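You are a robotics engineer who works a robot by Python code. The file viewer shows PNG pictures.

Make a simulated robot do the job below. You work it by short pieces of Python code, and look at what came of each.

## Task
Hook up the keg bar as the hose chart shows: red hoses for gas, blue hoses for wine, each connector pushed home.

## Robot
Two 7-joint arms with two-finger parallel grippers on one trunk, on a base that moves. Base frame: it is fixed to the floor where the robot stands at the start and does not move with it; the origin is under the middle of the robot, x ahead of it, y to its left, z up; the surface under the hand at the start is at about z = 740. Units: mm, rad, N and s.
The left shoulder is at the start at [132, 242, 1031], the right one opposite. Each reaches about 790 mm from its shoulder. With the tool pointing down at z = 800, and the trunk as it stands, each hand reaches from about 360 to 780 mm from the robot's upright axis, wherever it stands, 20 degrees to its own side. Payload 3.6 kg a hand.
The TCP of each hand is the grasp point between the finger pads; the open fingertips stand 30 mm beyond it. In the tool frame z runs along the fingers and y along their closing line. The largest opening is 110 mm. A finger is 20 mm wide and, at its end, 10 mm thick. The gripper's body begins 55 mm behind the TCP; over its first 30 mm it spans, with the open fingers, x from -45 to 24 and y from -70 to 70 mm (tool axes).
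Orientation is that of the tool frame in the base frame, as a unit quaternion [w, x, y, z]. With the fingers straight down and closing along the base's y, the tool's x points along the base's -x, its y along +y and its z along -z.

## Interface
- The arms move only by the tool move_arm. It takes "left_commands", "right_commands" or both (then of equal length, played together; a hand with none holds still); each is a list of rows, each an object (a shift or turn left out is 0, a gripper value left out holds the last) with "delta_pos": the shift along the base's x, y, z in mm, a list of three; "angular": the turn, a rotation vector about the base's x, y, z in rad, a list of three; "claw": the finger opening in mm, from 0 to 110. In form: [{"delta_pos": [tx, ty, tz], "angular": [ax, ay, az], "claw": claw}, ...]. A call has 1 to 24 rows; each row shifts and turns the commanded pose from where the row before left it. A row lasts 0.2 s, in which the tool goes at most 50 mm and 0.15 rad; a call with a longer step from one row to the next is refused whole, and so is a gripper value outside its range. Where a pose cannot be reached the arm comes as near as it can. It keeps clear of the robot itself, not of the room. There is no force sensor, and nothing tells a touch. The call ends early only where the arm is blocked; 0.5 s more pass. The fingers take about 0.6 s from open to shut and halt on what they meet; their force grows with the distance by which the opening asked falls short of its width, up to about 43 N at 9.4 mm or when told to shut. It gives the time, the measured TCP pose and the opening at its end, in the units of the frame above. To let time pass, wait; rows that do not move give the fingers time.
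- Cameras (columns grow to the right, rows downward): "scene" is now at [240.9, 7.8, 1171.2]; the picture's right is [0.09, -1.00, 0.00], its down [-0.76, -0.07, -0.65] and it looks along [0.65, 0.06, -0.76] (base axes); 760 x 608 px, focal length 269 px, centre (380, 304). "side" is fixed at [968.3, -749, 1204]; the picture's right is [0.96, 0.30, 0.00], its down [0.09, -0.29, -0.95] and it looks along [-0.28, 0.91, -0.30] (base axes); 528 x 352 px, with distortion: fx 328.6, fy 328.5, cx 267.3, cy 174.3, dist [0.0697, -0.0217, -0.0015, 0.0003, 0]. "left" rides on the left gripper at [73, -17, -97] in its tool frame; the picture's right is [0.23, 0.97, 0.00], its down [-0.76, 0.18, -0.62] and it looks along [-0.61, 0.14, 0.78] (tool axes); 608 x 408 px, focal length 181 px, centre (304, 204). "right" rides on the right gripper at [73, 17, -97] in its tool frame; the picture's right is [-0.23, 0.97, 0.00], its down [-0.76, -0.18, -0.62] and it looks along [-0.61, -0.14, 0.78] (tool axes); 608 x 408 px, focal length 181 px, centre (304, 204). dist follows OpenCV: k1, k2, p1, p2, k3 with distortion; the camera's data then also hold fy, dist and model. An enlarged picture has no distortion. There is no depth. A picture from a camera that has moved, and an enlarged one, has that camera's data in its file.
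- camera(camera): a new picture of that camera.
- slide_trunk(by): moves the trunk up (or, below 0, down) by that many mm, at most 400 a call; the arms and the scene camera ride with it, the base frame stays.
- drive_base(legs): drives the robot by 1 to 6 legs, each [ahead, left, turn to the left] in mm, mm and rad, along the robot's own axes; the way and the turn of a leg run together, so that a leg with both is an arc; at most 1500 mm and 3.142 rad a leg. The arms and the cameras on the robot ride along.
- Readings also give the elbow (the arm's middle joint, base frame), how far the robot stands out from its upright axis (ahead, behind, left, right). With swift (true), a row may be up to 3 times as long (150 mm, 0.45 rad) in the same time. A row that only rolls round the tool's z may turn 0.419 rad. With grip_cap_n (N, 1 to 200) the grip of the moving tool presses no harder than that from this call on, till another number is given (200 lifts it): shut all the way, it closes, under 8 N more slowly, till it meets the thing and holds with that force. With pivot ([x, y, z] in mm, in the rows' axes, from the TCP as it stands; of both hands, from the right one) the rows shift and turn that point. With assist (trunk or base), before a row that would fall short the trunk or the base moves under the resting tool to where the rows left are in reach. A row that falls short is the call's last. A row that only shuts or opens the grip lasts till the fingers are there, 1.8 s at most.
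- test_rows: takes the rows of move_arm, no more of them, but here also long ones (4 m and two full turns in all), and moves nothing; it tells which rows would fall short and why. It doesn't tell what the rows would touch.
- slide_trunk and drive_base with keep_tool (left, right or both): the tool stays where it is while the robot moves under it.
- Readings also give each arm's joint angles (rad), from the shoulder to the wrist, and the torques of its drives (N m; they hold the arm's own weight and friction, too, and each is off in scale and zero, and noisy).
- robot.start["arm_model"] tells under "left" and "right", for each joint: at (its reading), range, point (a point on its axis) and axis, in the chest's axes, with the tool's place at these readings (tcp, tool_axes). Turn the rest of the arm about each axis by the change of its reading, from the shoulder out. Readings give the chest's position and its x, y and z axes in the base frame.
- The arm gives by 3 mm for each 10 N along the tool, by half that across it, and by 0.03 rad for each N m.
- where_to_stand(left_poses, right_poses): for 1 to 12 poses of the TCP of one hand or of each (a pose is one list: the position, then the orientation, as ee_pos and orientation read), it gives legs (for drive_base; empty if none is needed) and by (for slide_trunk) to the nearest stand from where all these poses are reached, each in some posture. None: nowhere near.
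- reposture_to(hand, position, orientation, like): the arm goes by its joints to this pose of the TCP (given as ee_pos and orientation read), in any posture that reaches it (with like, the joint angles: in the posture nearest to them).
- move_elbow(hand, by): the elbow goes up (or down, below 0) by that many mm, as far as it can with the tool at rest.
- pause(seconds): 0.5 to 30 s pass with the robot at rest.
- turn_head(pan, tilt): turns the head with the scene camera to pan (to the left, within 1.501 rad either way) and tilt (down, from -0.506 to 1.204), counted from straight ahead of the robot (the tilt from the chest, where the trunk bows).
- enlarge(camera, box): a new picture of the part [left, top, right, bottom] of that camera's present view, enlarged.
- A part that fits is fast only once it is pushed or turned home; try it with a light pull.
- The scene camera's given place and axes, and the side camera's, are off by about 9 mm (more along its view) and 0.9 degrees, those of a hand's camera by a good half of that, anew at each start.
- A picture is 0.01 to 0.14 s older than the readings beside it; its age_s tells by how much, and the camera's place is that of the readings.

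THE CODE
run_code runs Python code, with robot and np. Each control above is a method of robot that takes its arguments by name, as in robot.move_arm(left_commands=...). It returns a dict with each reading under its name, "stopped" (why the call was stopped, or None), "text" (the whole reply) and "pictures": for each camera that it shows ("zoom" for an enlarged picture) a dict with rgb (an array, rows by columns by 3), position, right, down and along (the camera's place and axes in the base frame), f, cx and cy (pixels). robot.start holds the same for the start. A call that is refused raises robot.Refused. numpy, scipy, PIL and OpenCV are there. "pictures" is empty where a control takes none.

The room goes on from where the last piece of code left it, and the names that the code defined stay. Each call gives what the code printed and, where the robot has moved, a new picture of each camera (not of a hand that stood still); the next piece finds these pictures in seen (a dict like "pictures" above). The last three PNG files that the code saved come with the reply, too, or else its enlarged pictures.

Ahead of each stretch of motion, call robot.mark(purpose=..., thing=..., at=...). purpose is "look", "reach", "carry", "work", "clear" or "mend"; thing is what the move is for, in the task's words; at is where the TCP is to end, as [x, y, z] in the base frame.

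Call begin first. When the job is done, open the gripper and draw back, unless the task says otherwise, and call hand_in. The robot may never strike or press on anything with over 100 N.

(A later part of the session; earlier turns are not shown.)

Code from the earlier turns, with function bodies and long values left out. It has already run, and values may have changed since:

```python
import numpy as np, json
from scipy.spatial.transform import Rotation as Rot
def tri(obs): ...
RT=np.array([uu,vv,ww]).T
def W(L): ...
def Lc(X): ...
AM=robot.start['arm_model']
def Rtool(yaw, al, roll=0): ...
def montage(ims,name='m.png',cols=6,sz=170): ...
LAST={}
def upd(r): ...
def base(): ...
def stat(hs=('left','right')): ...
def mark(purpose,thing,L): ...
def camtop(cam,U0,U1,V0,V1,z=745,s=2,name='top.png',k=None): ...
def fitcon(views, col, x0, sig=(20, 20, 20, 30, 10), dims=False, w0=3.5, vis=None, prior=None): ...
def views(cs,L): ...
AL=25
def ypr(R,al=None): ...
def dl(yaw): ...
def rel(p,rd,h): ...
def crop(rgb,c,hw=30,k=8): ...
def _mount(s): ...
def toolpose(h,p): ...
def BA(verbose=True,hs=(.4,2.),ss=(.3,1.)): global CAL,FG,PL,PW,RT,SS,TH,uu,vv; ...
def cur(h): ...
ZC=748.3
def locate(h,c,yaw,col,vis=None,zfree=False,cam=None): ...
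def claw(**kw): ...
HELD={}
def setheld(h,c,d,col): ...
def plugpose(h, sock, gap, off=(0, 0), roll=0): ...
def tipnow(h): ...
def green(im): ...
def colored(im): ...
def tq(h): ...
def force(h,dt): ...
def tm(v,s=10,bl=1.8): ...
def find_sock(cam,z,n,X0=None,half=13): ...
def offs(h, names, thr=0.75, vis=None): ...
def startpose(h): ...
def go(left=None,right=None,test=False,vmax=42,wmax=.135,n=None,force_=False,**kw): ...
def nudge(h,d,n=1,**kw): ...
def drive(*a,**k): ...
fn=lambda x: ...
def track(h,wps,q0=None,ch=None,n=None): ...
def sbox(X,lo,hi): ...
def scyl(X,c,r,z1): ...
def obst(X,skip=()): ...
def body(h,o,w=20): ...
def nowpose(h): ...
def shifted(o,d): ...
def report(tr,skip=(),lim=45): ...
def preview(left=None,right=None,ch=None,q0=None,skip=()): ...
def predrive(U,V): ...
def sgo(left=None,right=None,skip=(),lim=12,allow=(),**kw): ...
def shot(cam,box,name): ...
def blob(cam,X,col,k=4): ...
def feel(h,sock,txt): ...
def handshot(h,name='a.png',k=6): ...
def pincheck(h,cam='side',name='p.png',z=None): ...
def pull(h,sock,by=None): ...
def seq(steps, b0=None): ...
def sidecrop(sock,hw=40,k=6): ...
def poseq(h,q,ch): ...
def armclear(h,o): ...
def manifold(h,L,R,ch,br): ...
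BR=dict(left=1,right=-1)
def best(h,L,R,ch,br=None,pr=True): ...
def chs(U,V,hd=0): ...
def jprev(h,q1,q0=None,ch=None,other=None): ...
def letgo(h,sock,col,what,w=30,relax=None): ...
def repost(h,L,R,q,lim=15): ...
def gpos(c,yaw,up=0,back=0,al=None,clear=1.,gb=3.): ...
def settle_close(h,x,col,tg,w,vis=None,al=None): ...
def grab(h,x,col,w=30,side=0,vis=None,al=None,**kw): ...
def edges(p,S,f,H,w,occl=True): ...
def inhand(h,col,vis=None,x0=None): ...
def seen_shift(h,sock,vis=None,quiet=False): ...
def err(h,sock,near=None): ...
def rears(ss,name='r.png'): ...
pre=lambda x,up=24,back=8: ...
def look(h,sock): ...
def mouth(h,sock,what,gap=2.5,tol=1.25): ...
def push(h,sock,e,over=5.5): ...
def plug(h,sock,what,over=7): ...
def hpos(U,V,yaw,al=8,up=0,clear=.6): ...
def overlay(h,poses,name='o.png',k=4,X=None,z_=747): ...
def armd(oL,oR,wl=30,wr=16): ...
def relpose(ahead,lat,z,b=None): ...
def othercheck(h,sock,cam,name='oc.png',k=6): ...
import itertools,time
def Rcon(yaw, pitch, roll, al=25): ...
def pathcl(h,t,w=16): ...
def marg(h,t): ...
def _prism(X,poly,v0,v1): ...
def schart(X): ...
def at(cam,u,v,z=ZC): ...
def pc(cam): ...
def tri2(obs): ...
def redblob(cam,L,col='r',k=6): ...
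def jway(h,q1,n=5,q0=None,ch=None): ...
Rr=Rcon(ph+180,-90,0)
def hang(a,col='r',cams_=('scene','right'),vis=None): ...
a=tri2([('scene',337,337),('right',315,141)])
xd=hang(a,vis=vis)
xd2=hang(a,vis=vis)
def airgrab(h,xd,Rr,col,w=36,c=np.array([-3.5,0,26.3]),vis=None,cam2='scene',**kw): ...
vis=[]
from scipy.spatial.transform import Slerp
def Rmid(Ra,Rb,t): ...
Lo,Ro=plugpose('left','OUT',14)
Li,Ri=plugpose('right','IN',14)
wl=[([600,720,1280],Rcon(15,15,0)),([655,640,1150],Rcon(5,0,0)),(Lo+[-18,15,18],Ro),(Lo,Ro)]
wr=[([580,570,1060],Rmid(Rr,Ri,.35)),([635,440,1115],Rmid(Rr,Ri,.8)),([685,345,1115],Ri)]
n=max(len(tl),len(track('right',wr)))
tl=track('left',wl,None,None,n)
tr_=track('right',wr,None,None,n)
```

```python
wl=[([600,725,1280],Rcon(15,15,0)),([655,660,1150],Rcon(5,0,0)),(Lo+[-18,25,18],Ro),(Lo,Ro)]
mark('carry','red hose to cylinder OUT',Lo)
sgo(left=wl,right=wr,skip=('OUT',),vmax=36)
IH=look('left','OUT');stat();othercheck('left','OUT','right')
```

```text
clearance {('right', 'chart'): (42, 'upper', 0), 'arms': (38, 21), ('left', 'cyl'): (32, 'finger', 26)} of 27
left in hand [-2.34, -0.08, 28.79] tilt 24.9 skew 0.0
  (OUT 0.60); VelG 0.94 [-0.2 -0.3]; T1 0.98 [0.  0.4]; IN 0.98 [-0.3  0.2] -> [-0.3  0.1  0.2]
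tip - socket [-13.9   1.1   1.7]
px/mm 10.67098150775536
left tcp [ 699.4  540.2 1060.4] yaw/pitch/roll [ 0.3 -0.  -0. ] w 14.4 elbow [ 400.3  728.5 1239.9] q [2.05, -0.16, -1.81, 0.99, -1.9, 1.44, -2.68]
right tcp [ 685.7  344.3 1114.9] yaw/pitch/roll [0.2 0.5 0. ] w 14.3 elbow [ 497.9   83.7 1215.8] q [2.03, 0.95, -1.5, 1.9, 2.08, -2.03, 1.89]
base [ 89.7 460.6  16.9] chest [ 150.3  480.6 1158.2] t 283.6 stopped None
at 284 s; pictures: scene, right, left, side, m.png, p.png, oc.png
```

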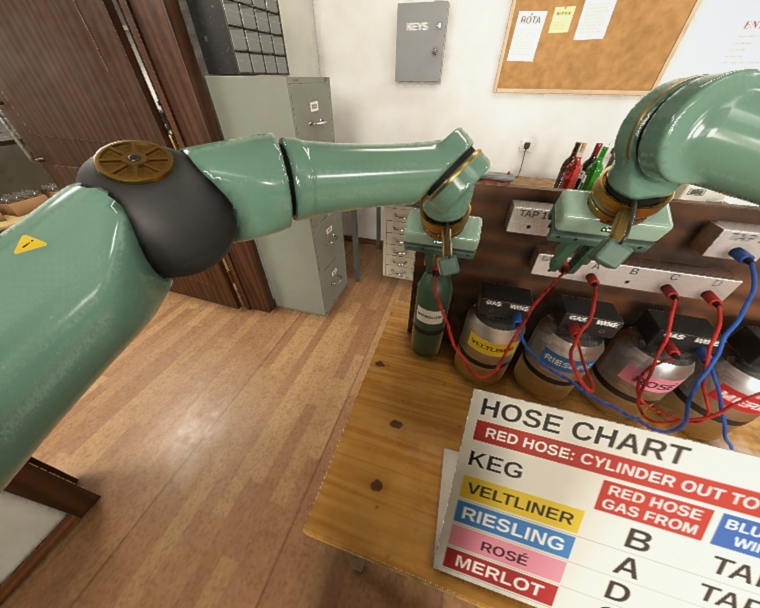

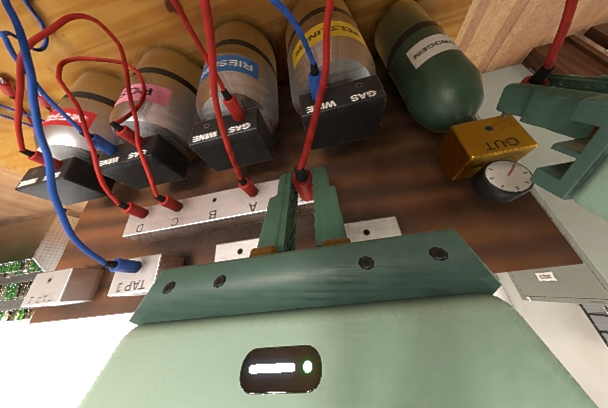

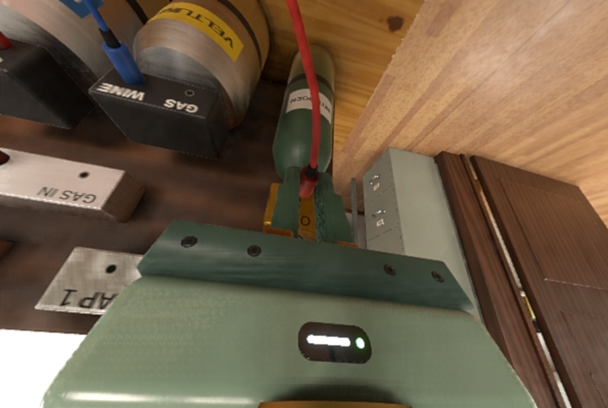

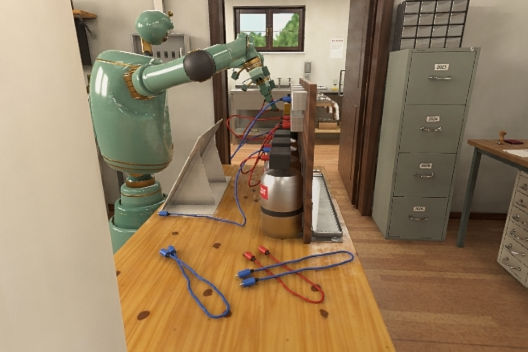

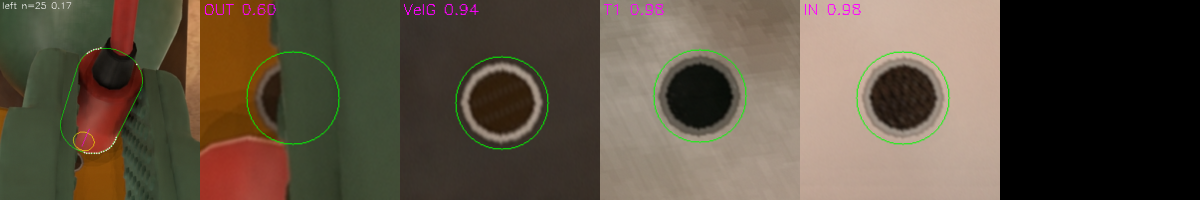

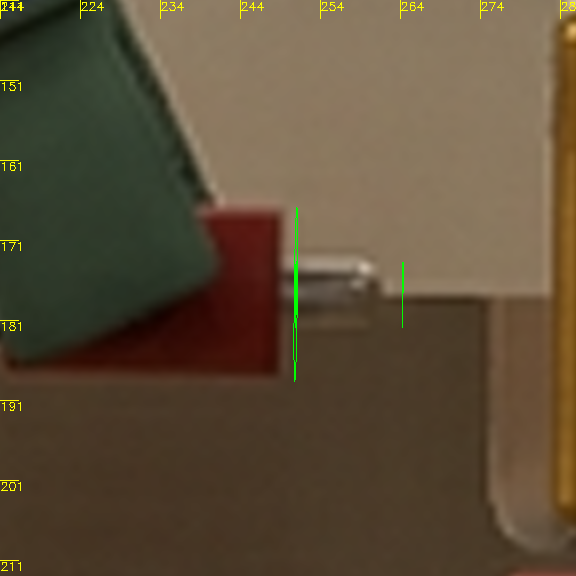

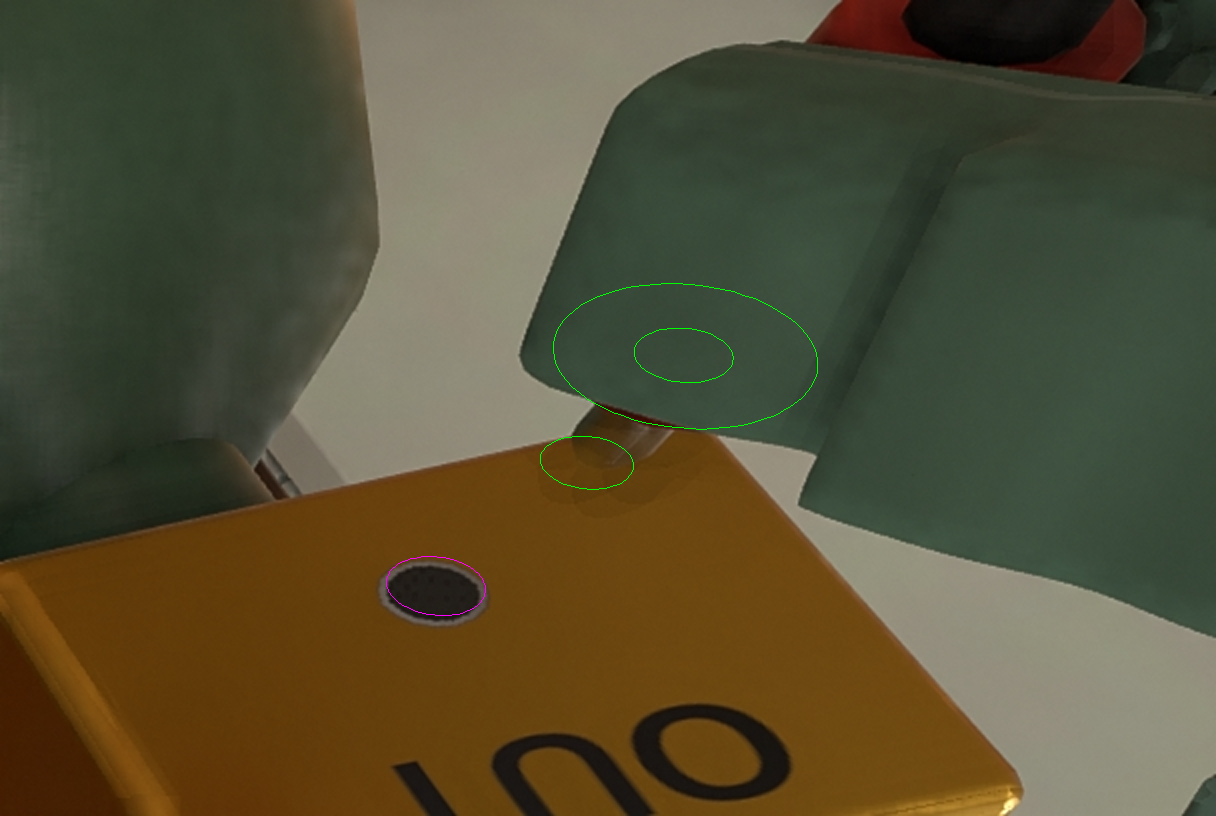

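```python
d,F=plug('left','OUT','red hose into cylinder OUT',over=8.5)
othercheck('left','OUT','right')
```

```text
(OUT 0.38); VelG 0.91 [0.1 2. ]; T1 0.97 [0.3 1.4]; IN 0.98 [0.2 1.7] -> [ 0.4 -0.2  1. ]
left OUT tip - socket [-3.2 -0.5 -0.2]
push tip [11.   0.8 -1.5] force [16.7 -3.3  0.4]
at 286 s; pictures: scene, left, side, a.png, oc.png
```

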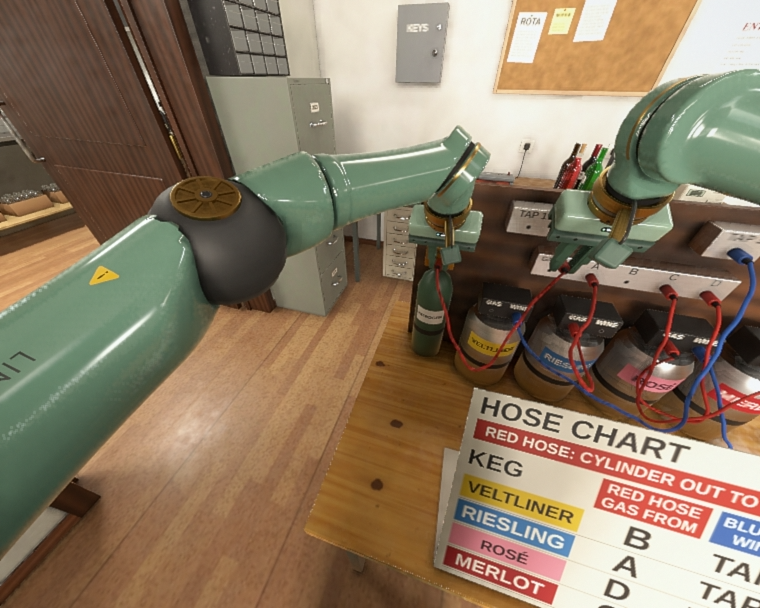

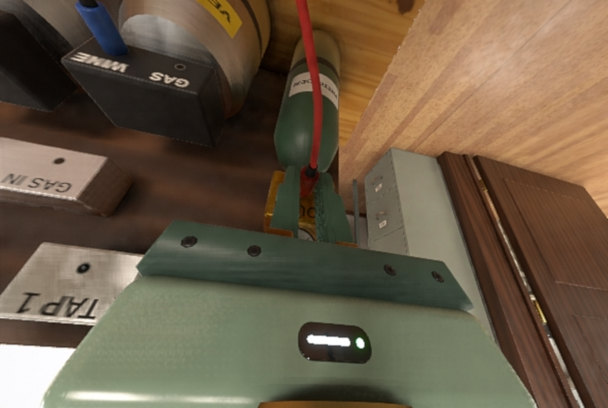

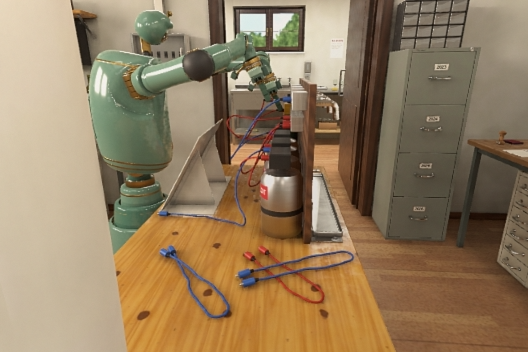

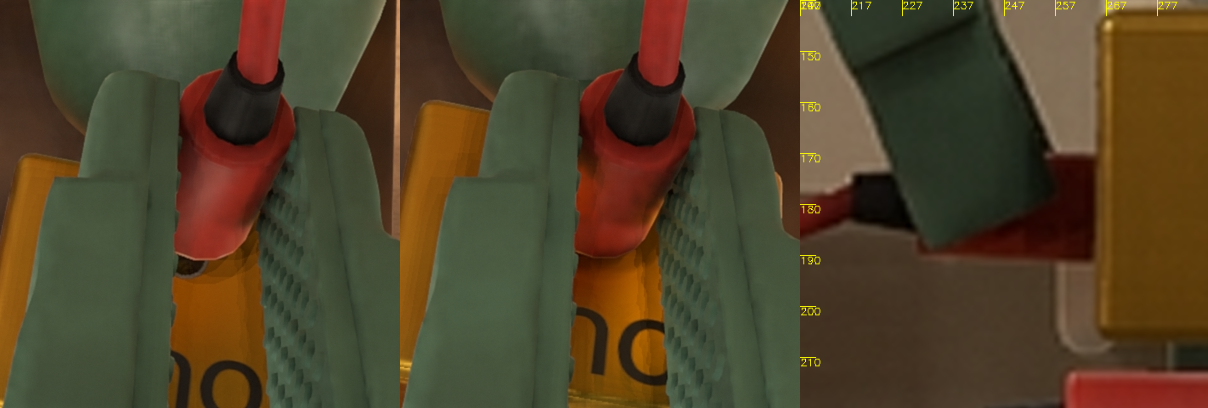

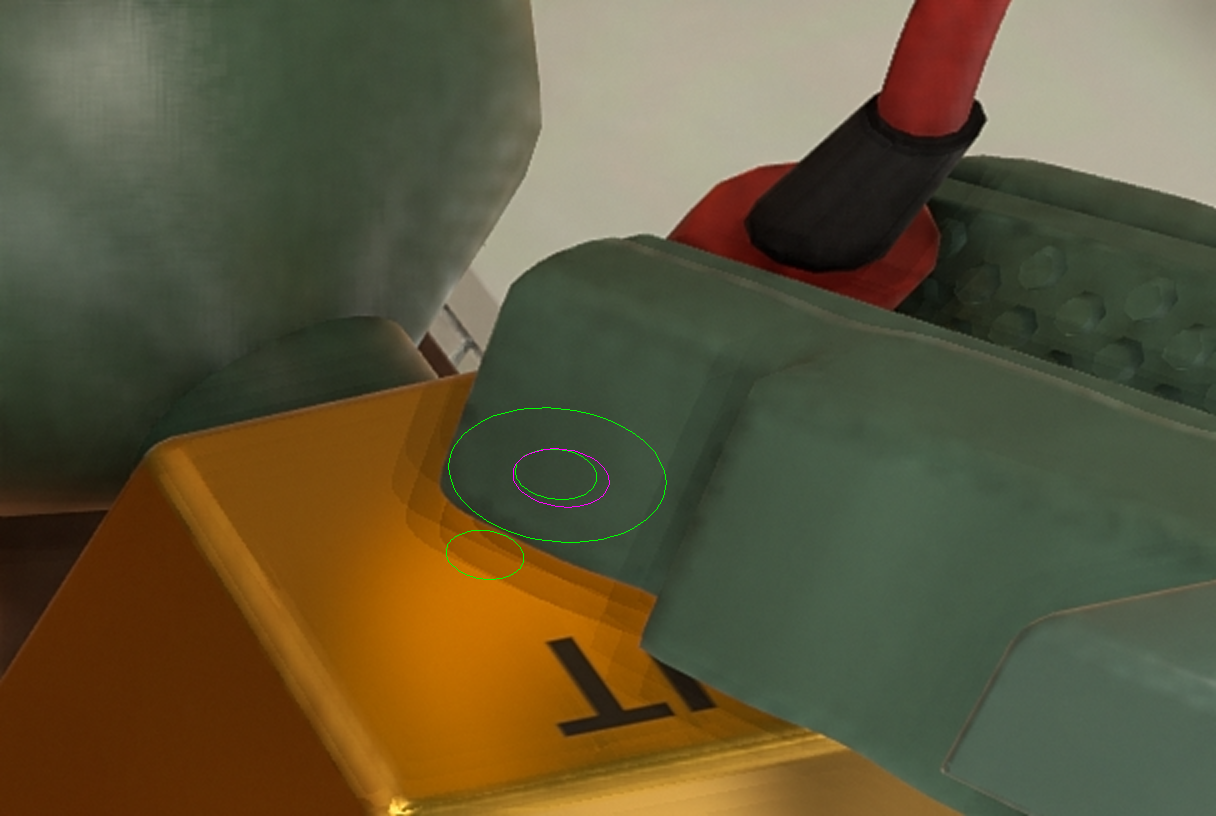

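```python
L0=letgo('left','OUT','r','red hose in cylinder OUT',w=32)
mark('carry','red hose to GAS IN',Li)
sgo(left=[(L0+[-22,0,48],None),([660,540,1165],None)],right=[(Li+[-12,2,15],Ri),(Li,Ri)],skip=('OUT','IN'),vmax=28)
IH=look('right','IN');stat();othercheck('right','IN','left')
```

```text
clearance {('left', 'cyl'): (13, 'finger', 0), 'arms': (60, 0), ('right', 'man'): (29, 'finger', 6), ('right', 'keg'): (33, 'finger', 6), ('right', 'tap'): (34, 'body', 6), ('right', 'plugs'): (42, 'finger', 6)} of 7
right in hand [-1.81, -0.0, 24.59] tilt 26.6 skew 0.0
  IN 0.92 [ 0.7 -0.2]; B 0.98 [ 0.4 -0.1]; VelG 0.93 [ 1.2 -0.6]; RieW 0.94 [ 0.2 -0.6] -> [-0.4  0.7  0. ]
tip - socket [-13.6  -0.6   0.5]
px/mm 12.350956339263309
left tcp [ 659.6  540.6 1164.3] yaw/pitch/roll [ 0.1  0.1 -0.2] w 32.6 elbow [ 377.3  742.5 1301.1] q [2.25, -0.09, -1.72, 1.09, -1.85, 1.62, -2.74]
right tcp [ 728.1  329.6 1058. ] yaw/pitch/roll [0.1 0.5 0.1] w 14.3 elbow [ 501.3   82.3 1181.3] q [1.85, 0.97, -1.48, 1.8, 1.86, -1.86, 1.7]
base [ 89.7 460.6  16.9] chest [ 149.8  480.3 1159.8] t 288.6 stopped None
at 289 s; pictures: scene, right, left, side, m.png, p.png, oc.png
```

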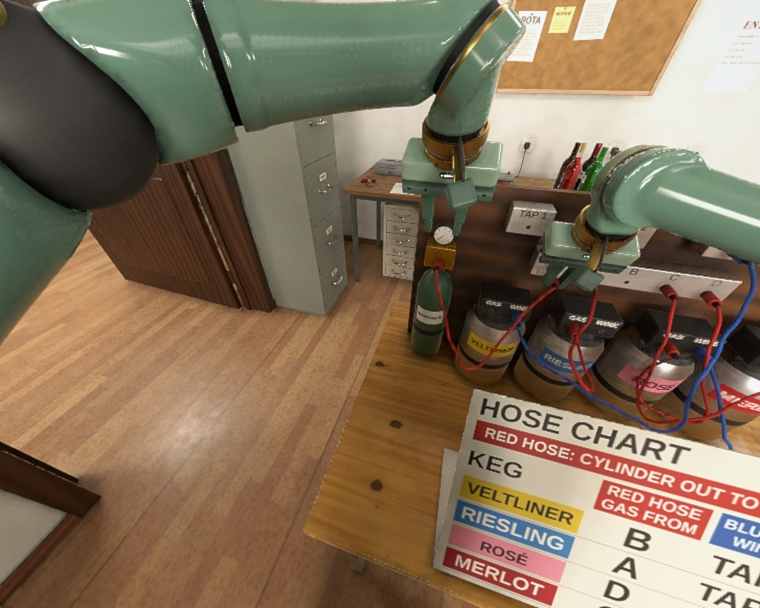

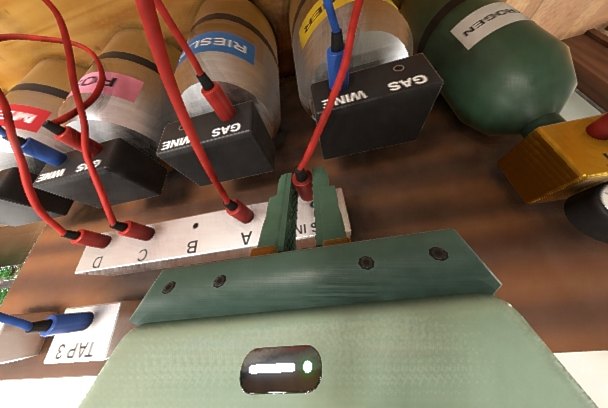

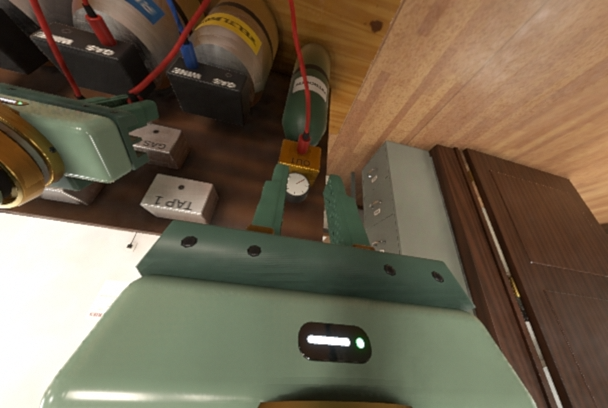

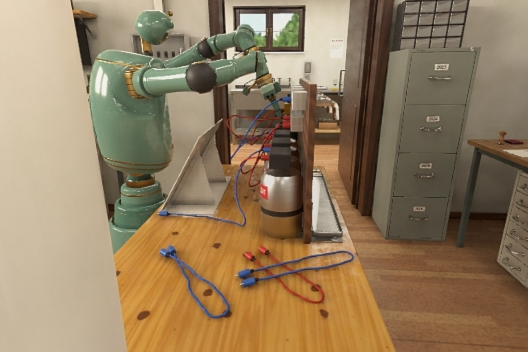

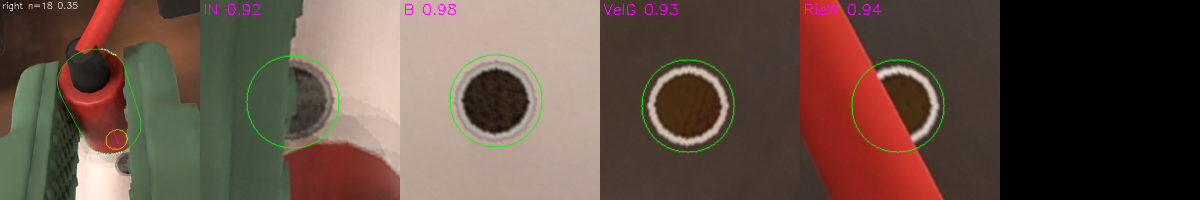

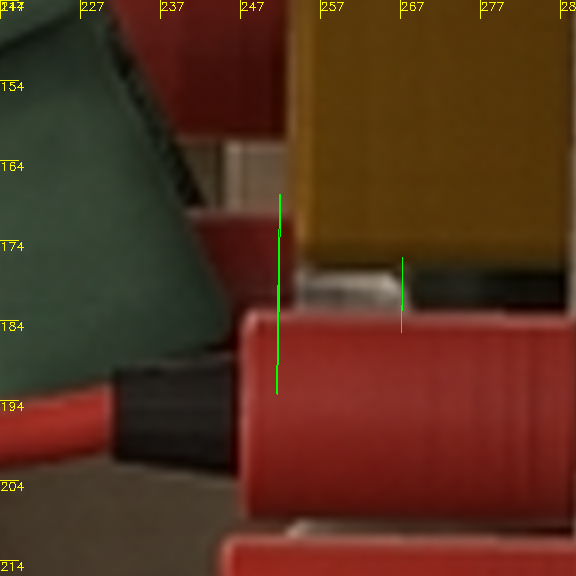

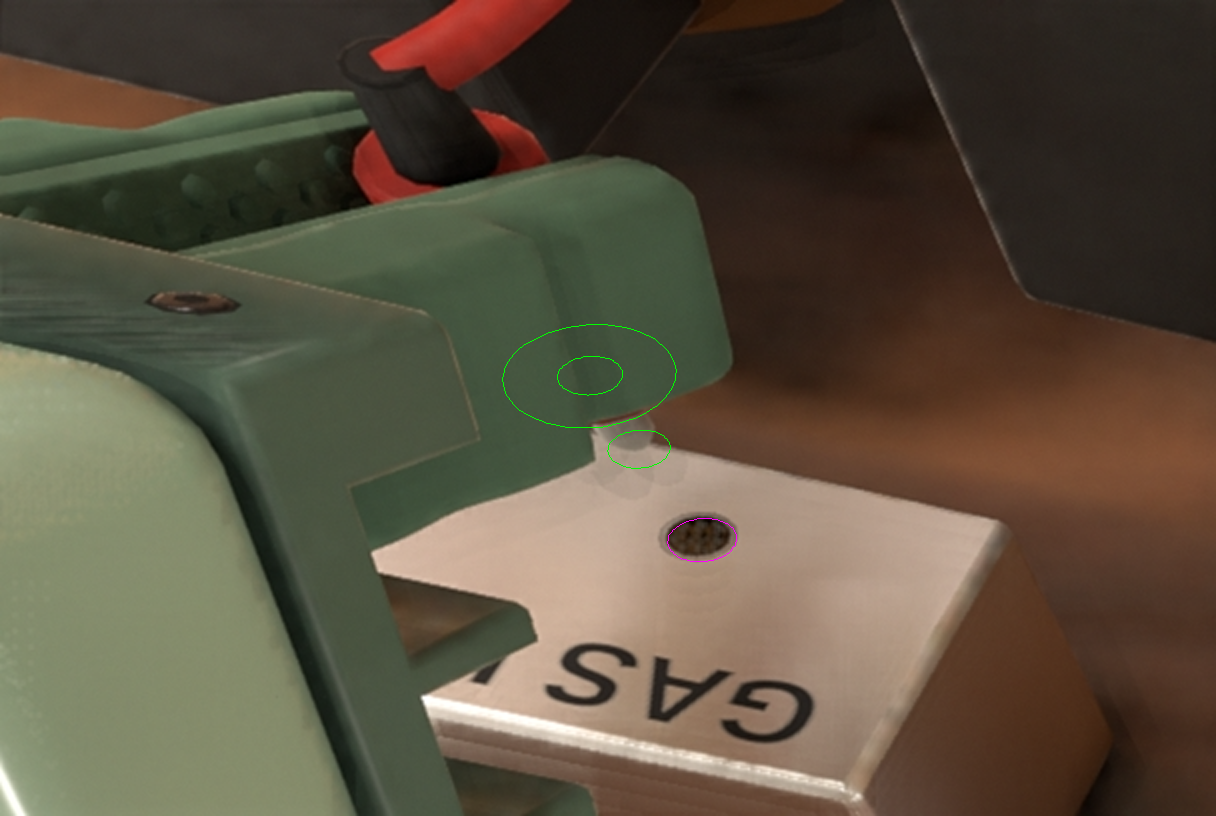

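```python
HELD['right']['c']=np.array([-2.4,0,26.1])
d,F=plug('right','IN','red hose into GAS IN',over=7.5)
```

```text
(IN 0.71); B 0.98 [1.7 0.6]; VelG 0.91 [1.2 1. ]; (RieW 0.29) -> [0.3 1.2 0.4]
right IN tip - socket [-2.2 -0.1  1.1]
push tip [10.7  1.5 -0.5] force [14.8  0.9  3.1]
at 291 s; pictures: scene, right, side, a.png
```

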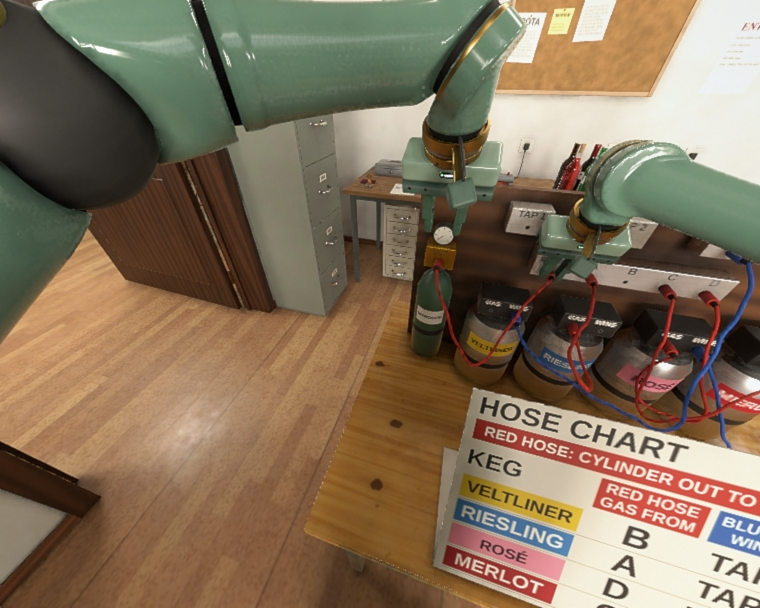

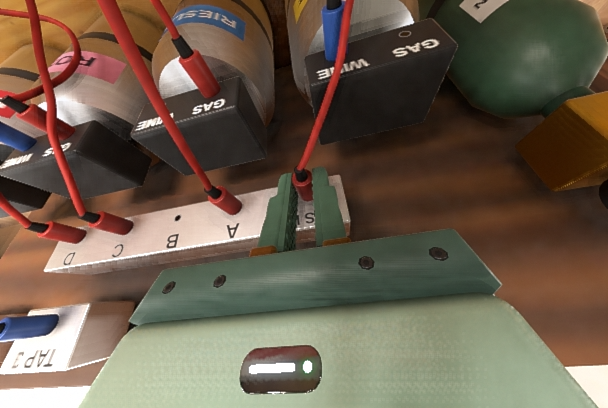

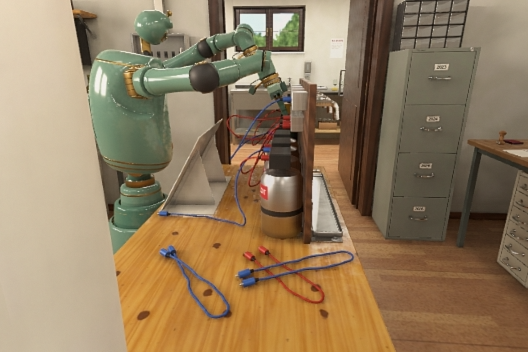

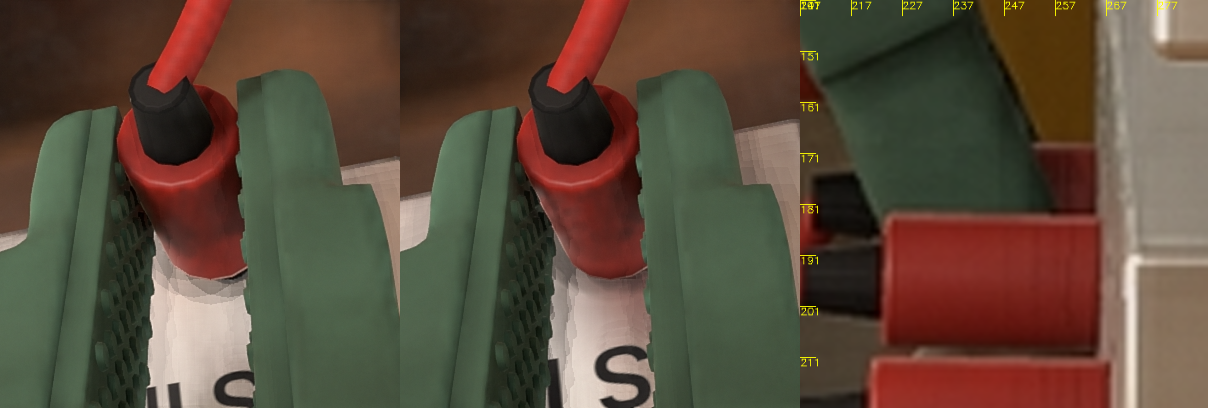

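```python
vis=[]
xF1=fitcon(views(['side'],[671,-297,ZC]),'b',[671,-297,ZC,-146,0],sig=(20,20,.01,30,.01),vis=vis,w0=5)
xF2=fitcon(views(['side'],[685,-329,ZC]),'b',[685,-329,ZC,-150,0],sig=(20,20,.01,30,.01),vis=vis,w0=5)
print(xF1,xF2);montage(vis,cols=4,sz=250)
for B in((125,-190,0),(125,-190,15),(125,-100,10),(125,-190,-15),(125,-100,-25),(125,-190,28)):
    ch=chs(*B)
    for al in(25,12):
        for h in('left','right'):
            print(B,al,end=' ');best(h,gpos(xF1,xF1[3],al=al),Rtool(xF1[3],al),ch)
```

```text
[ 671.  -297.7  748.3 -145.6   -0. ] [ 685.1 -330.   748.3 -150.5   -0. ]
(125, -190, 0) 25 left none
(125, -190, 0) 25 right none
(125, -190, 0) 12 left none
(125, -190, 0) 12 right [1.4, 0.16, -1.62, 0.94, 1.96, -1.81, -2.36] clear 88 panel margin 0.56 elbow [ 503. -453. 1044.]
(125, -190, 15) 25 left none
(125, -190, 15) 25 right [1.43, 0.46, -1.72, 1.07, 2.22, -1.95, -2.21] clear 68 table margin 0.64 elbow [ 565. -438. 1057.]
(125, -190, 15) 12 left none
(125, -190, 15) 12 right [1.58, 0.6, -1.95, 1.38, 2.05, -1.5, -2.26] clear 88 panel margin 0.61 elbow [ 567. -481. 1096.]
(125, -100, 10) 25 left none
(125, -100, 10) 25 right [1.48, 0.51, -1.81, 1.07, 2.21, -1.9, -2.39] clear 68 table margin 0.62 elbow [ 541. -403. 1069.]
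(125, -100, 10) 12 left none
(125, -100, 10) 12 right [1.45, 0.7, -1.73, 1.37, 1.97, -1.66, -2.37] clear 88 panel margin 0.63 elbow [ 521. -458. 1072.]
(125, -190, -15) 25 left [1.59, 0.01, -2.28, 0.66, -0.97, 1.34, 0.82] clear 46 panel margin 0.29 elbow [ 558.  -76. 1083.]
(125, -190, -15) 25 right none
(125, -190, -15) 12 left [1.64, 0.06, -2.17, 0.92, -1.35, 1.19, 1.21] clear 67 keg margin 0.39 elbow [ 566.  -64. 1101.]
(125, -190, -15) 12 right none
(125, -100, -25) 25 left [1.59, 0.02, -2.34, 0.59, -0.85, 1.3, 0.9] clear 36 keg margin 0.23 elbow [ 573.  -59. 1081.]
(125, -100, -25) 25 right none
(125, -100, -25) 12 left [1.62, 0.06, -2.16, 0.82, -1.33, 1.2, 1.29] clear 56 keg margin 0.41 elbow [ 581.  -50. 1094.]
(125, -100, -25) 12 right none
(125, -190, 28) 25 left none
(125, -190, 28) 25 right [1.48, 0.85, -1.83, 1.39, 2.21, -1.78, -2.17] clear 68 table margin 0.65 elbow [ 605. -454. 1083.]
(125, -190, 28) 12 left none
(125, -190, 28) 12 right [1.52, 1.0, -1.88, 1.64, 1.95, -1.49, -2.16] clear 88 panel margin 0.68 elbow [ 592. -495. 1099.]
at 291 s; pictures: m.png
```

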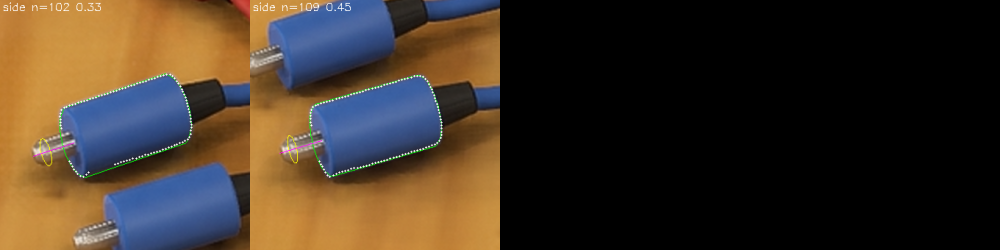

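```python
B4=(120,-80,14);ch=chs(*B4);cA=np.array([-3.2,0,26.3])
xF1[3]%=360;xF2[3]%=360
qF=best('right',gpos(xF1,xF1[3]),Rtool(xF1[3],25),ch)
HELD['left']=dict(HELD['right'])
qW=best('left',relpose(470,100,1250,B4),Rtool(B4[2],25),ch)
for Cc in([560,-250,880],[600,-200,880],[620,-130,900],[520,-300,900]):
  for ph in(-20,-50,-80,-105):
    Rr=Rcon(ph+180,-90,0);L=np.array(Cc)-Lc(Rr@cA);print(Cc,ph,end=' ');best('left',L,Rr,ch)
HELD.pop('left');
```

```text
right [1.48, 0.68, -1.81, 1.16, 2.19, -1.87, -2.4] clear 68 table margin 0.60 elbow [ 544. -402. 1075.]
left [2.49, 0.49, -1.6, 1.74, -1.95, 2.02, -2.56] clear 283 chart margin 0.44 elbow [ 320.  345. 1347.]
[560, -250, 880] -20 left [0.78, -0.31, -1.52, 1.58, 2.29, 1.56, 0.64] clear 44 chart margin 0.09 elbow [331.  96. 914.]
[560, -250, 880] -50 left [1.85, -0.35, -2.24, 1.71, 2.84, 0.93, 1.91] clear 39 chart margin 0.02 elbow [ 451.  118. 1163.]
[560, -250, 880] -80 left [0.5, -0.37, -0.69, 1.48, -2.76, 1.43, -1.3] clear 4 chart margin 0.03 elbow [283.  75. 890.]
[560, -250, 880] -105 left [1.72, -0.32, -2.26, 1.01, 0.11, 0.87, -2.2] clear 16 chart margin 0.08 elbow [ 452.  129. 1124.]
[600, -200, 880] -20 left [0.66, -0.21, -1.29, 1.66, 2.35, 1.38, 0.47] clear 40 chart margin 0.19 elbow [307. 121. 890.]
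[600, -200, 880] -50 left [2.0, -0.34, -2.42, 1.71, 2.66, 0.84, 2.3] clear 11 chart margin 0.06 elbow [ 448.  126. 1202.]
[600, -200, 880] -80 left [1.96, -0.27, -2.51, 1.42, 1.35, 0.6, -2.89] clear 8 chart margin 0.06 elbow [ 453.  148. 1190.]
[600, -200, 880] -105 left [1.48, -0.16, -1.79, 0.87, -0.72, 1.1, -1.94] clear -10 plugs margin 0.24 elbow [ 444.  170. 1064.]
[620, -130, 900] -20 left [0.47, -0.17, -0.99, 1.84, 2.46, 1.3, 0.1] clear 36 chart margin 0.24 elbow [260. 126. 865.]
[620, -130, 900] -50 left [2.13, -0.23, -2.53, 1.82, 2.44, 0.84, 2.54] clear -25 chart margin 0.03 elbow [ 443.  161. 1241.]
[620, -130, 900] -80 left [1.93, -0.01, -2.39, 1.47, 0.92, 0.53, -2.63] clear 28 chart margin 0.17 elbow [ 450.  228. 1188.]
[620, -130, 900] -105 left [1.44, 0.0, -1.58, 0.93, -1.0, 1.28, -1.92] clear -13 plugs margin 0.40 elbow [ 438.  219. 1056.]
[520, -300, 900] -20 left none
[520, -300, 900] -50 left [0.43, -0.33, -1.18, 1.7, 2.8, 1.13, -0.16] clear 85 chart margin 0.06 elbow [252.  72. 877.]
[520, -300, 900] -80 left [0.64, -0.29, -1.02, 1.54, -2.65, 1.17, -0.86] clear 21 chart margin 0.11 elbow [310. 100. 898.]
[520, -300, 900] -105 left [1.66, -0.32, -2.04, 1.13, -0.2, 0.66, -1.87] clear 16 chart margin 0.08 elbow [ 450.  123. 1112.]
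at 291 s; pictures: none, as the robot has not moved
```

```python
def best2(h,L,R,ch):
    rg=np.array(AM[h]['range']);B=None
    for q in manifold(h,L,R,ch,BR[h]):
        if q[0]<1.1: continue
        o=poseq(h,q,ch);cl,k=armclear(h,o);m=min(np.minimum(q-rg[:,0],rg[:,1]-q).min(),abs(q[5])-.2);s=min(cl/70,m/.4,1)+.1*min(m,.6)+.05*min(cl,100)/70
        if B is None or s>B[0]: B=(round(s,2),q.round(2).tolist(),round(cl),k,round(m,2),o['el'].round())
    return B
t0=time.time()
for B in((125,-190,12),(122,-130,5)):
  ch=chs(*B);print(B,end=' ');best('right',gpos(xF1,xF1[3]),Rtool(xF1[3],25),ch);out=[]
  for Cc in([580,-200,900],[640,-220,900],[520,-180,950],[580,-120,1000],[560,-280,950]):
    for ph in(-60,-85,-110):
      Rr=Rcon(ph+180,-90,0);L=np.array(Cc)-Lc(Rr@cA);r=best2('left',L,Rr,ch)
      if r: out.append((r,Cc,ph))
  for o in sorted(out,key=lambda o:-o[0][0])[:7]: print('  ',o)
print(time.time()-t0)
```

```text
(125, -190, 12) right [1.44, 0.35, -1.72, 0.97, 2.23, -1.97, -2.25] clear 68 table margin 0.64 elbow [ 555. -429. 1054.]
   ((np.float64(0.97), [1.83, 0.03, -2.06, 1.33, -0.22, 0.94, -2.04], 62, 'keg', np.float64(0.43), array([ 466.,  112., 1165.])), [560, -280, 950], -110)
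   ((np.float64(0.88), [1.66, 0.69, -1.64, 1.84, -0.92, 0.71, -1.27], 55, 'chart', np.float64(0.51), array([ 373.,  290., 1127.])), [580, -120, 1000], -85)
   ((0.88, [1.85, 0.43, -1.92, 1.42, -0.57, 1.3, -2.05], 55, 'plugs', np.float64(0.65), array([ 423.,  229., 1172.])), [580, -120, 1000], -110)
   ((np.float64(0.84), [1.97, 0.3, -2.23, 1.67, -0.09, 0.91, -2.24], 54, 'chart', np.float64(0.33), array([ 437.,  194., 1202.])), [520, -180, 950], -110)
   ((np.float64(0.68), [2.18, -0.08, -2.33, 2.02, 2.57, 0.74, 2.29], 96, 'chart', np.float64(0.24), array([ 450.,   79., 1262.])), [560, -280, 950], -60)
   ((np.float64(0.56), [2.07, 0.37, -2.32, 2.31, 2.55, 0.69, 1.94], 48, 'chart', np.float64(0.2), array([ 422.,  214., 1226.])), [520, -180, 950], -60)
   ((np.float64(0.54), [2.08, 0.02, -2.31, 1.76, 1.2, 0.41, -2.82], 73, 'chart', np.float64(0.19), array([ 455.,  113., 1235.])), [560, -280, 950], -85)
(122, -130, 5) right [1.39, 0.26, -1.6, 0.81, 2.13, -2.07, -2.38] clear 68 table margin 0.63 elbow [ 519. -390. 1042.]
   ((np.float64(0.98), [1.72, 0.09, -1.89, 1.36, -0.48, 0.8, -1.76], 62, 'keg', np.float64(0.49), array([ 496.,  146., 1133.])), [560, -280, 950], -110)
   ((np.float64(0.89), [1.95, 0.33, -2.19, 1.74, -0.03, 0.72, -2.14], 57, 'chart', np.float64(0.38), array([ 477.,  223., 1197.])), [520, -180, 950], -110)
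   ((0.88, [1.86, 0.5, -1.92, 1.56, -0.52, 1.08, -1.91], 55, 'plugs', np.float64(0.65), array([ 459.,  268., 1174.])), [580, -120, 1000], -110)
   ((np.float64(0.86), [1.65, 0.72, -1.64, 1.95, -1.11, 0.54, -0.94], 55, 'chart', np.float64(0.34), array([ 420.,  324., 1125.])), [580, -120, 1000], -85)
   ((np.float64(0.58), [2.24, -0.2, -2.36, 1.99, 2.67, 0.86, 2.33], 101, 'chart', np.float64(0.19), array([ 467.,   61., 1277.])), [560, -280, 950], -60)
   ((np.float64(0.51), [2.13, 0.21, -2.36, 2.33, 2.58, 0.94, 1.97], 48, 'chart', np.float64(0.18), array([ 475.,  188., 1247.])), [520, -180, 950], -60)
   ((np.float64(0.48), [1.52, 0.75, -1.54, 2.25, -2.59, 0.66, 0.56], 30, 'chart', np.float64(0.26), array([ 410.,  329., 1097.])), [580, -120, 1000], -60)
8.051222801208496
at 291 s; pictures: none, as the robot has not moved
```

```python
B4=(124,-160,9);b=base();P,R=cur('right');L0=Lc(P)
LF,RF=pre(xF1)
phL=-112;Ra_=Rcon(phL+180,-90,0);Cc=np.array([545,-255,925.]);Lga=Cc-Lc(Ra_@cA);Lpa=Lga-dl(phL)*75+[0,0,25]
Rz=lambda a:Rot.from_euler('z',a,degrees=True).as_matrix()
RLw=Rmid(Rtool(b[2],25),Rz(b[2]-B4[2])@Ra_,.5)
retR=[(L0+[-22,0,48],None),([660,330,1180],Rtool(15,25)),(relpose(500,-170,1200),Rtool(75,25))]
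retL=[(relpose(440,130,1215),RLw)]
downR=[([640,-290,1080],Rtool(140,25)),([690,-285,920],Rtool(195,25)),(LF+[5,3,45],RF),(LF,RF)]
upR=[(LF+[0,0,60],RF),([660,-290,1020],Rtool(160,25)),([610,-275,1230],Rcon(90,5,0)),([575,-262,1400],Rcon(40,25,0)),([570,-250,1505],Rcon(15,42,0))]
seq([dict(left=retL,right=retR,skip=('IN',)),('drive',)+B4,dict(right=downR),dict(right=[(gpos(xF1,xF1[3]),RF)]),dict(right=upR),dict(left=[(Lpa,Ra_),(Lga,Ra_)])])
```

```text
0 left ok [2.28, 0.65, -1.59, 1.58, -1.45, 2.05, -2.28] elbow [ 265.  943. 1293.] margin 0.29 j 7 |q6| 1.64
0 right ok [1.95, 0.77, -1.14, 1.73, 2.51, -2.06, 0.74] elbow [ 518.  134. 1218.] margin 0.35 j 5 |q6| 1.89
  clearance {('right', 'man'): (15, 'finger', 0), ('right', 'tap'): (18, 'body', 0)} of 23
1 drive clearance {('right', 'pillar'): (41, 'upper', 19)} of 20
2 right ok [1.07, 0.16, -0.67, 0.89, 1.83, -2.82, -1.95] elbow [ 500. -375.  981.] margin 0.0 j 5 |q6| 2.06
  clearance {('right', 'pillar'): (36, 'upper', 5), ('right', 'table'): (27, 'finger', 39)} of 40
3 right ok [1.02, 0.14, -0.62, 0.88, 1.65, -2.7, -2.09] elbow [ 491. -373.  968.] margin 0.1 j 6 |q6| 2.7
  clearance {('right', 'table'): (3, 'finger', 1)} of 2
4 right ok [2.91, 0.62, -1.55, 1.6, 2.2, -1.83, 1.51] elbow [ 370. -524. 1405.] margin 0.0 j 5 |q6| 1.73
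  clearance {('right', 'table'): (22, 'finger', 0), ('right', 'pillar'): (16, 'upper', 32)} of 57
5 left ok [1.39, 0.16, -1.51, 1.37, -1.13, 1.1, -1.62] elbow [ 452.  161. 1049.] margin 0.56 j 2 |q6| 1.1
  clearance {('left', 'chart'): (-8, 'fore', 20), ('left', 'keg'): (33, 'body', 16), ('left', 'plugs'): (34, 'wrist', 16)} of 21
at 291 s; pictures: none, as the robot has not moved
```

```python
B4=(122,-120,8);ch=chs(*B4)
qF=best('right',gpos(xF1,xF1[3]),RF,ch)
def showt(h,t,k=4):
    for o in t[::k]+t[-1:]: print('  ',o['P'].round(),o['q'].round(2).tolist(),o['el'].round(),o['ok'],np.round(armclear(h,o)[0]),armclear(h,o)[1])
    print('  ',pathcl(h,t,30),marg(h,t))
upR=[(LF+[0,0,60],RF),([660,-270,1020],Rtool(160,25)),([620,-240,1230],Rcon(90,5,0)),([590,-230,1400],Rcon(40,25,0)),([580,-235,1505],Rcon(15,42,0))]
showt('right',track('right',upR,qF,ch),6)
for Cc in([555,-245,925],[560,-245,960],[530,-230,940]):
  for ph in(-105,-115): Ra_=Rcon(ph+180,-90,0);print(Cc,ph,best2('left',np.array(Cc)-Lc(Ra_@cA),Ra_,ch),best2('left',np.array(Cc)-Lc(Ra_@cA)-dl(ph)*60+[0,0,35],Ra_,ch))
```

```text
right [1.43, 0.4, -1.71, 0.95, 2.19, -1.98, -2.37] clear 68 table margin 0.64 elbow [ 532. -401. 1055.]
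   [ 684. -289.  792.] [1.47, 0.42, -1.72, 1.0, 2.23, -2.02, -2.32] [ 534. -407. 1066.] True 70.0 panel
   [ 684. -282.  889.] [1.68, 0.5, -1.77, 1.15, 2.53, -2.17, -2.01] [ 540. -430. 1127.] True 83.0 panel
   [ 671. -276.  960.] [1.86, 0.59, -1.84, 1.27, 2.76, -2.12, -1.62] [ 531. -459. 1175.] True 109.0 panel
   [ 658. -268. 1031.] [1.9, 0.71, -1.65, 1.39, 2.86, -2.17, -1.1] [ 514. -492. 1188.] True 91.0 pillar
   [ 644. -258. 1102.] [1.78, 0.8, -1.24, 1.51, 2.86, -2.26, -0.48] [ 502. -517. 1168.] False 67.0 pillar
   [ 631. -248. 1173.] [1.91, 0.83, -1.18, 1.6, 2.85, -2.15, -0.06] [ 492. -526. 1199.] True 60.0 pillar
   [ 617. -239. 1245.] [2.1, 0.85, -1.21, 1.66, 2.77, -2.0, 0.32] [ 475. -534. 1239.] True 56.0 pillar
   [ 604. -235. 1320.] [2.29, 0.87, -1.21, 1.72, 2.61, -1.86, 0.68] [ 453. -541. 1274.] True 56.0 pillar
   [ 591. -230. 1395.] [2.52, 0.81, -1.27, 1.7, 2.45, -1.84, 1.1] [ 429. -530. 1322.] True 77.0 pillar
   [ 583. -234. 1477.] [2.74, 0.7, -1.35, 1.62, 2.24, -1.91, 1.41] [ 399. -506. 1369.] True 112.0 pillar
   [ 580. -235. 1505.] [2.8, 0.65, -1.39, 1.57, 2.18, -1.94, 1.5] [ 389. -494. 1385.] True 129.0 pillar
   (54, 'pillar') (np.float64(0.0), 5)
[555, -245, 925] -105 (np.float64(0.8), [1.8, 0.06, -2.09, 1.43, -0.09, 0.67, -2.0], 50, 'plugs', np.float64(0.46), array([ 483.,  168., 1153.])) (0.85, [1.71, 0.28, -1.83, 1.51, -0.59, 0.83, -1.7], 53, 'plugs', np.float64(0.63), array([ 467.,  233., 1132.]))
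[555, -245, 925] -115 (np.float64(0.51), [1.62, 0.04, -1.84, 1.23, -0.63, 1.03, -1.88], 31, 'plugs', np.float64(0.44), array([ 480.,  159., 1105.])) (np.float64(0.58), [1.58, 0.18, -1.63, 1.25, -0.9, 1.24, -1.82], 35, 'plugs', np.float64(0.58), array([ 472.,  200., 1097.]))
[560, -245, 960] -105 (np.float64(1.1), [1.84, 0.09, -2.01, 1.45, -0.2, 0.69, -1.86], 70, 'plugs', np.float64(0.49), array([ 481.,  176., 1168.])) (1.11, [1.87, 0.26, -1.94, 1.51, -0.37, 0.83, -1.79], 74, 'plugs', np.float64(0.63), array([ 469.,  227., 1178.]))
[560, -245, 960] -115 (np.float64(0.86), [1.64, 0.06, -1.74, 1.25, -0.73, 1.07, -1.78], 54, 'chart', np.float64(0.46), array([ 481.,  164., 1114.])) (np.float64(0.91), [1.64, 0.18, -1.61, 1.25, -0.89, 1.27, -1.78], 57, 'keg', np.float64(0.58), array([ 475.,  200., 1117.]))
[530, -230, 940] -105 (np.float64(0.85), [1.95, 0.07, -2.22, 1.6, 0.27, 0.62, -2.23], 54, 'chart', np.float64(0.35), array([ 479.,  174., 1198.])) (np.float64(1.1), [1.95, 0.29, -2.1, 1.66, -0.11, 0.72, -1.98], 76, 'chart', np.float64(0.47), array([ 462.,  239., 1198.]))
[530, -230, 940] -115 (np.float64(0.86), [1.77, 0.1, -2.0, 1.43, -0.35, 0.89, -1.96], 54, 'plugs', np.float64(0.5), array([ 481.,  178., 1148.])) (0.92, [1.69, 0.27, -1.75, 1.43, -0.72, 1.11, -1.81], 57, 'plugs', np.float64(0.67), array([ 469.,  228., 1128.]))
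at 291 s; pictures: none, as the robot has not moved
```

```python
phL=-108;Ra_=Rcon(phL+180,-90,0)
RLw=Rmid(Rtool(b[2],25),Rz(b[2]-B4[2])@Ra_,.5)
L0=letgo('right','IN','r','red hose in GAS IN',w=32)
retR=[(L0+[-22,0,48],None),([660,335,1175],Rtool(15,25),26),(relpose(520,-120,1195),Rtool(70,25),26)]
retL=[(relpose(450,150,1215),RLw,38)]
sgo(left=retL,right=retR,skip=('IN',))
mark('reach','blue hose for RIESLING wine',gpos(xF1,xF1[3]))
seq([('drive',)+B4])
rears(['OUT','IN'])
drive(*B4);stat()
camtop('scene',320,1000,-620,120,z=748,s=1.3,name='top.png');
```

```text
clearance {('right', 'man'): (13, 'finger', 0), ('right', 'tap'): (18, 'body', 0), ('right', 'plugs'): (37, 'finger', 0)} of 22
0 drive clearance {} of 20
left tcp [ 545.   100.2 1213.8] yaw/pitch/roll [ 25.4 -43.1 -13.7] w 37.7 elbow [ 365.9  352.7 1289.1] q [2.31, 0.71, -1.6, 1.58, -1.46, 2.06, -2.31]
right tcp [ 648.3 -159.2 1195.2] yaw/pitch/roll [59.9  0.3  0.1] w 26.6 elbow [ 505.1 -461.7 1221.6] q [1.97, 0.62, -1.17, 1.67, 2.4, -2.01, 0.87]
base [ 120.7 -100.8    7. ] chest [ 181.2  -95.9 1154.6] t 298.8 stopped None
at 299 s; pictures: scene, right, left, side, r.png, top.png
```

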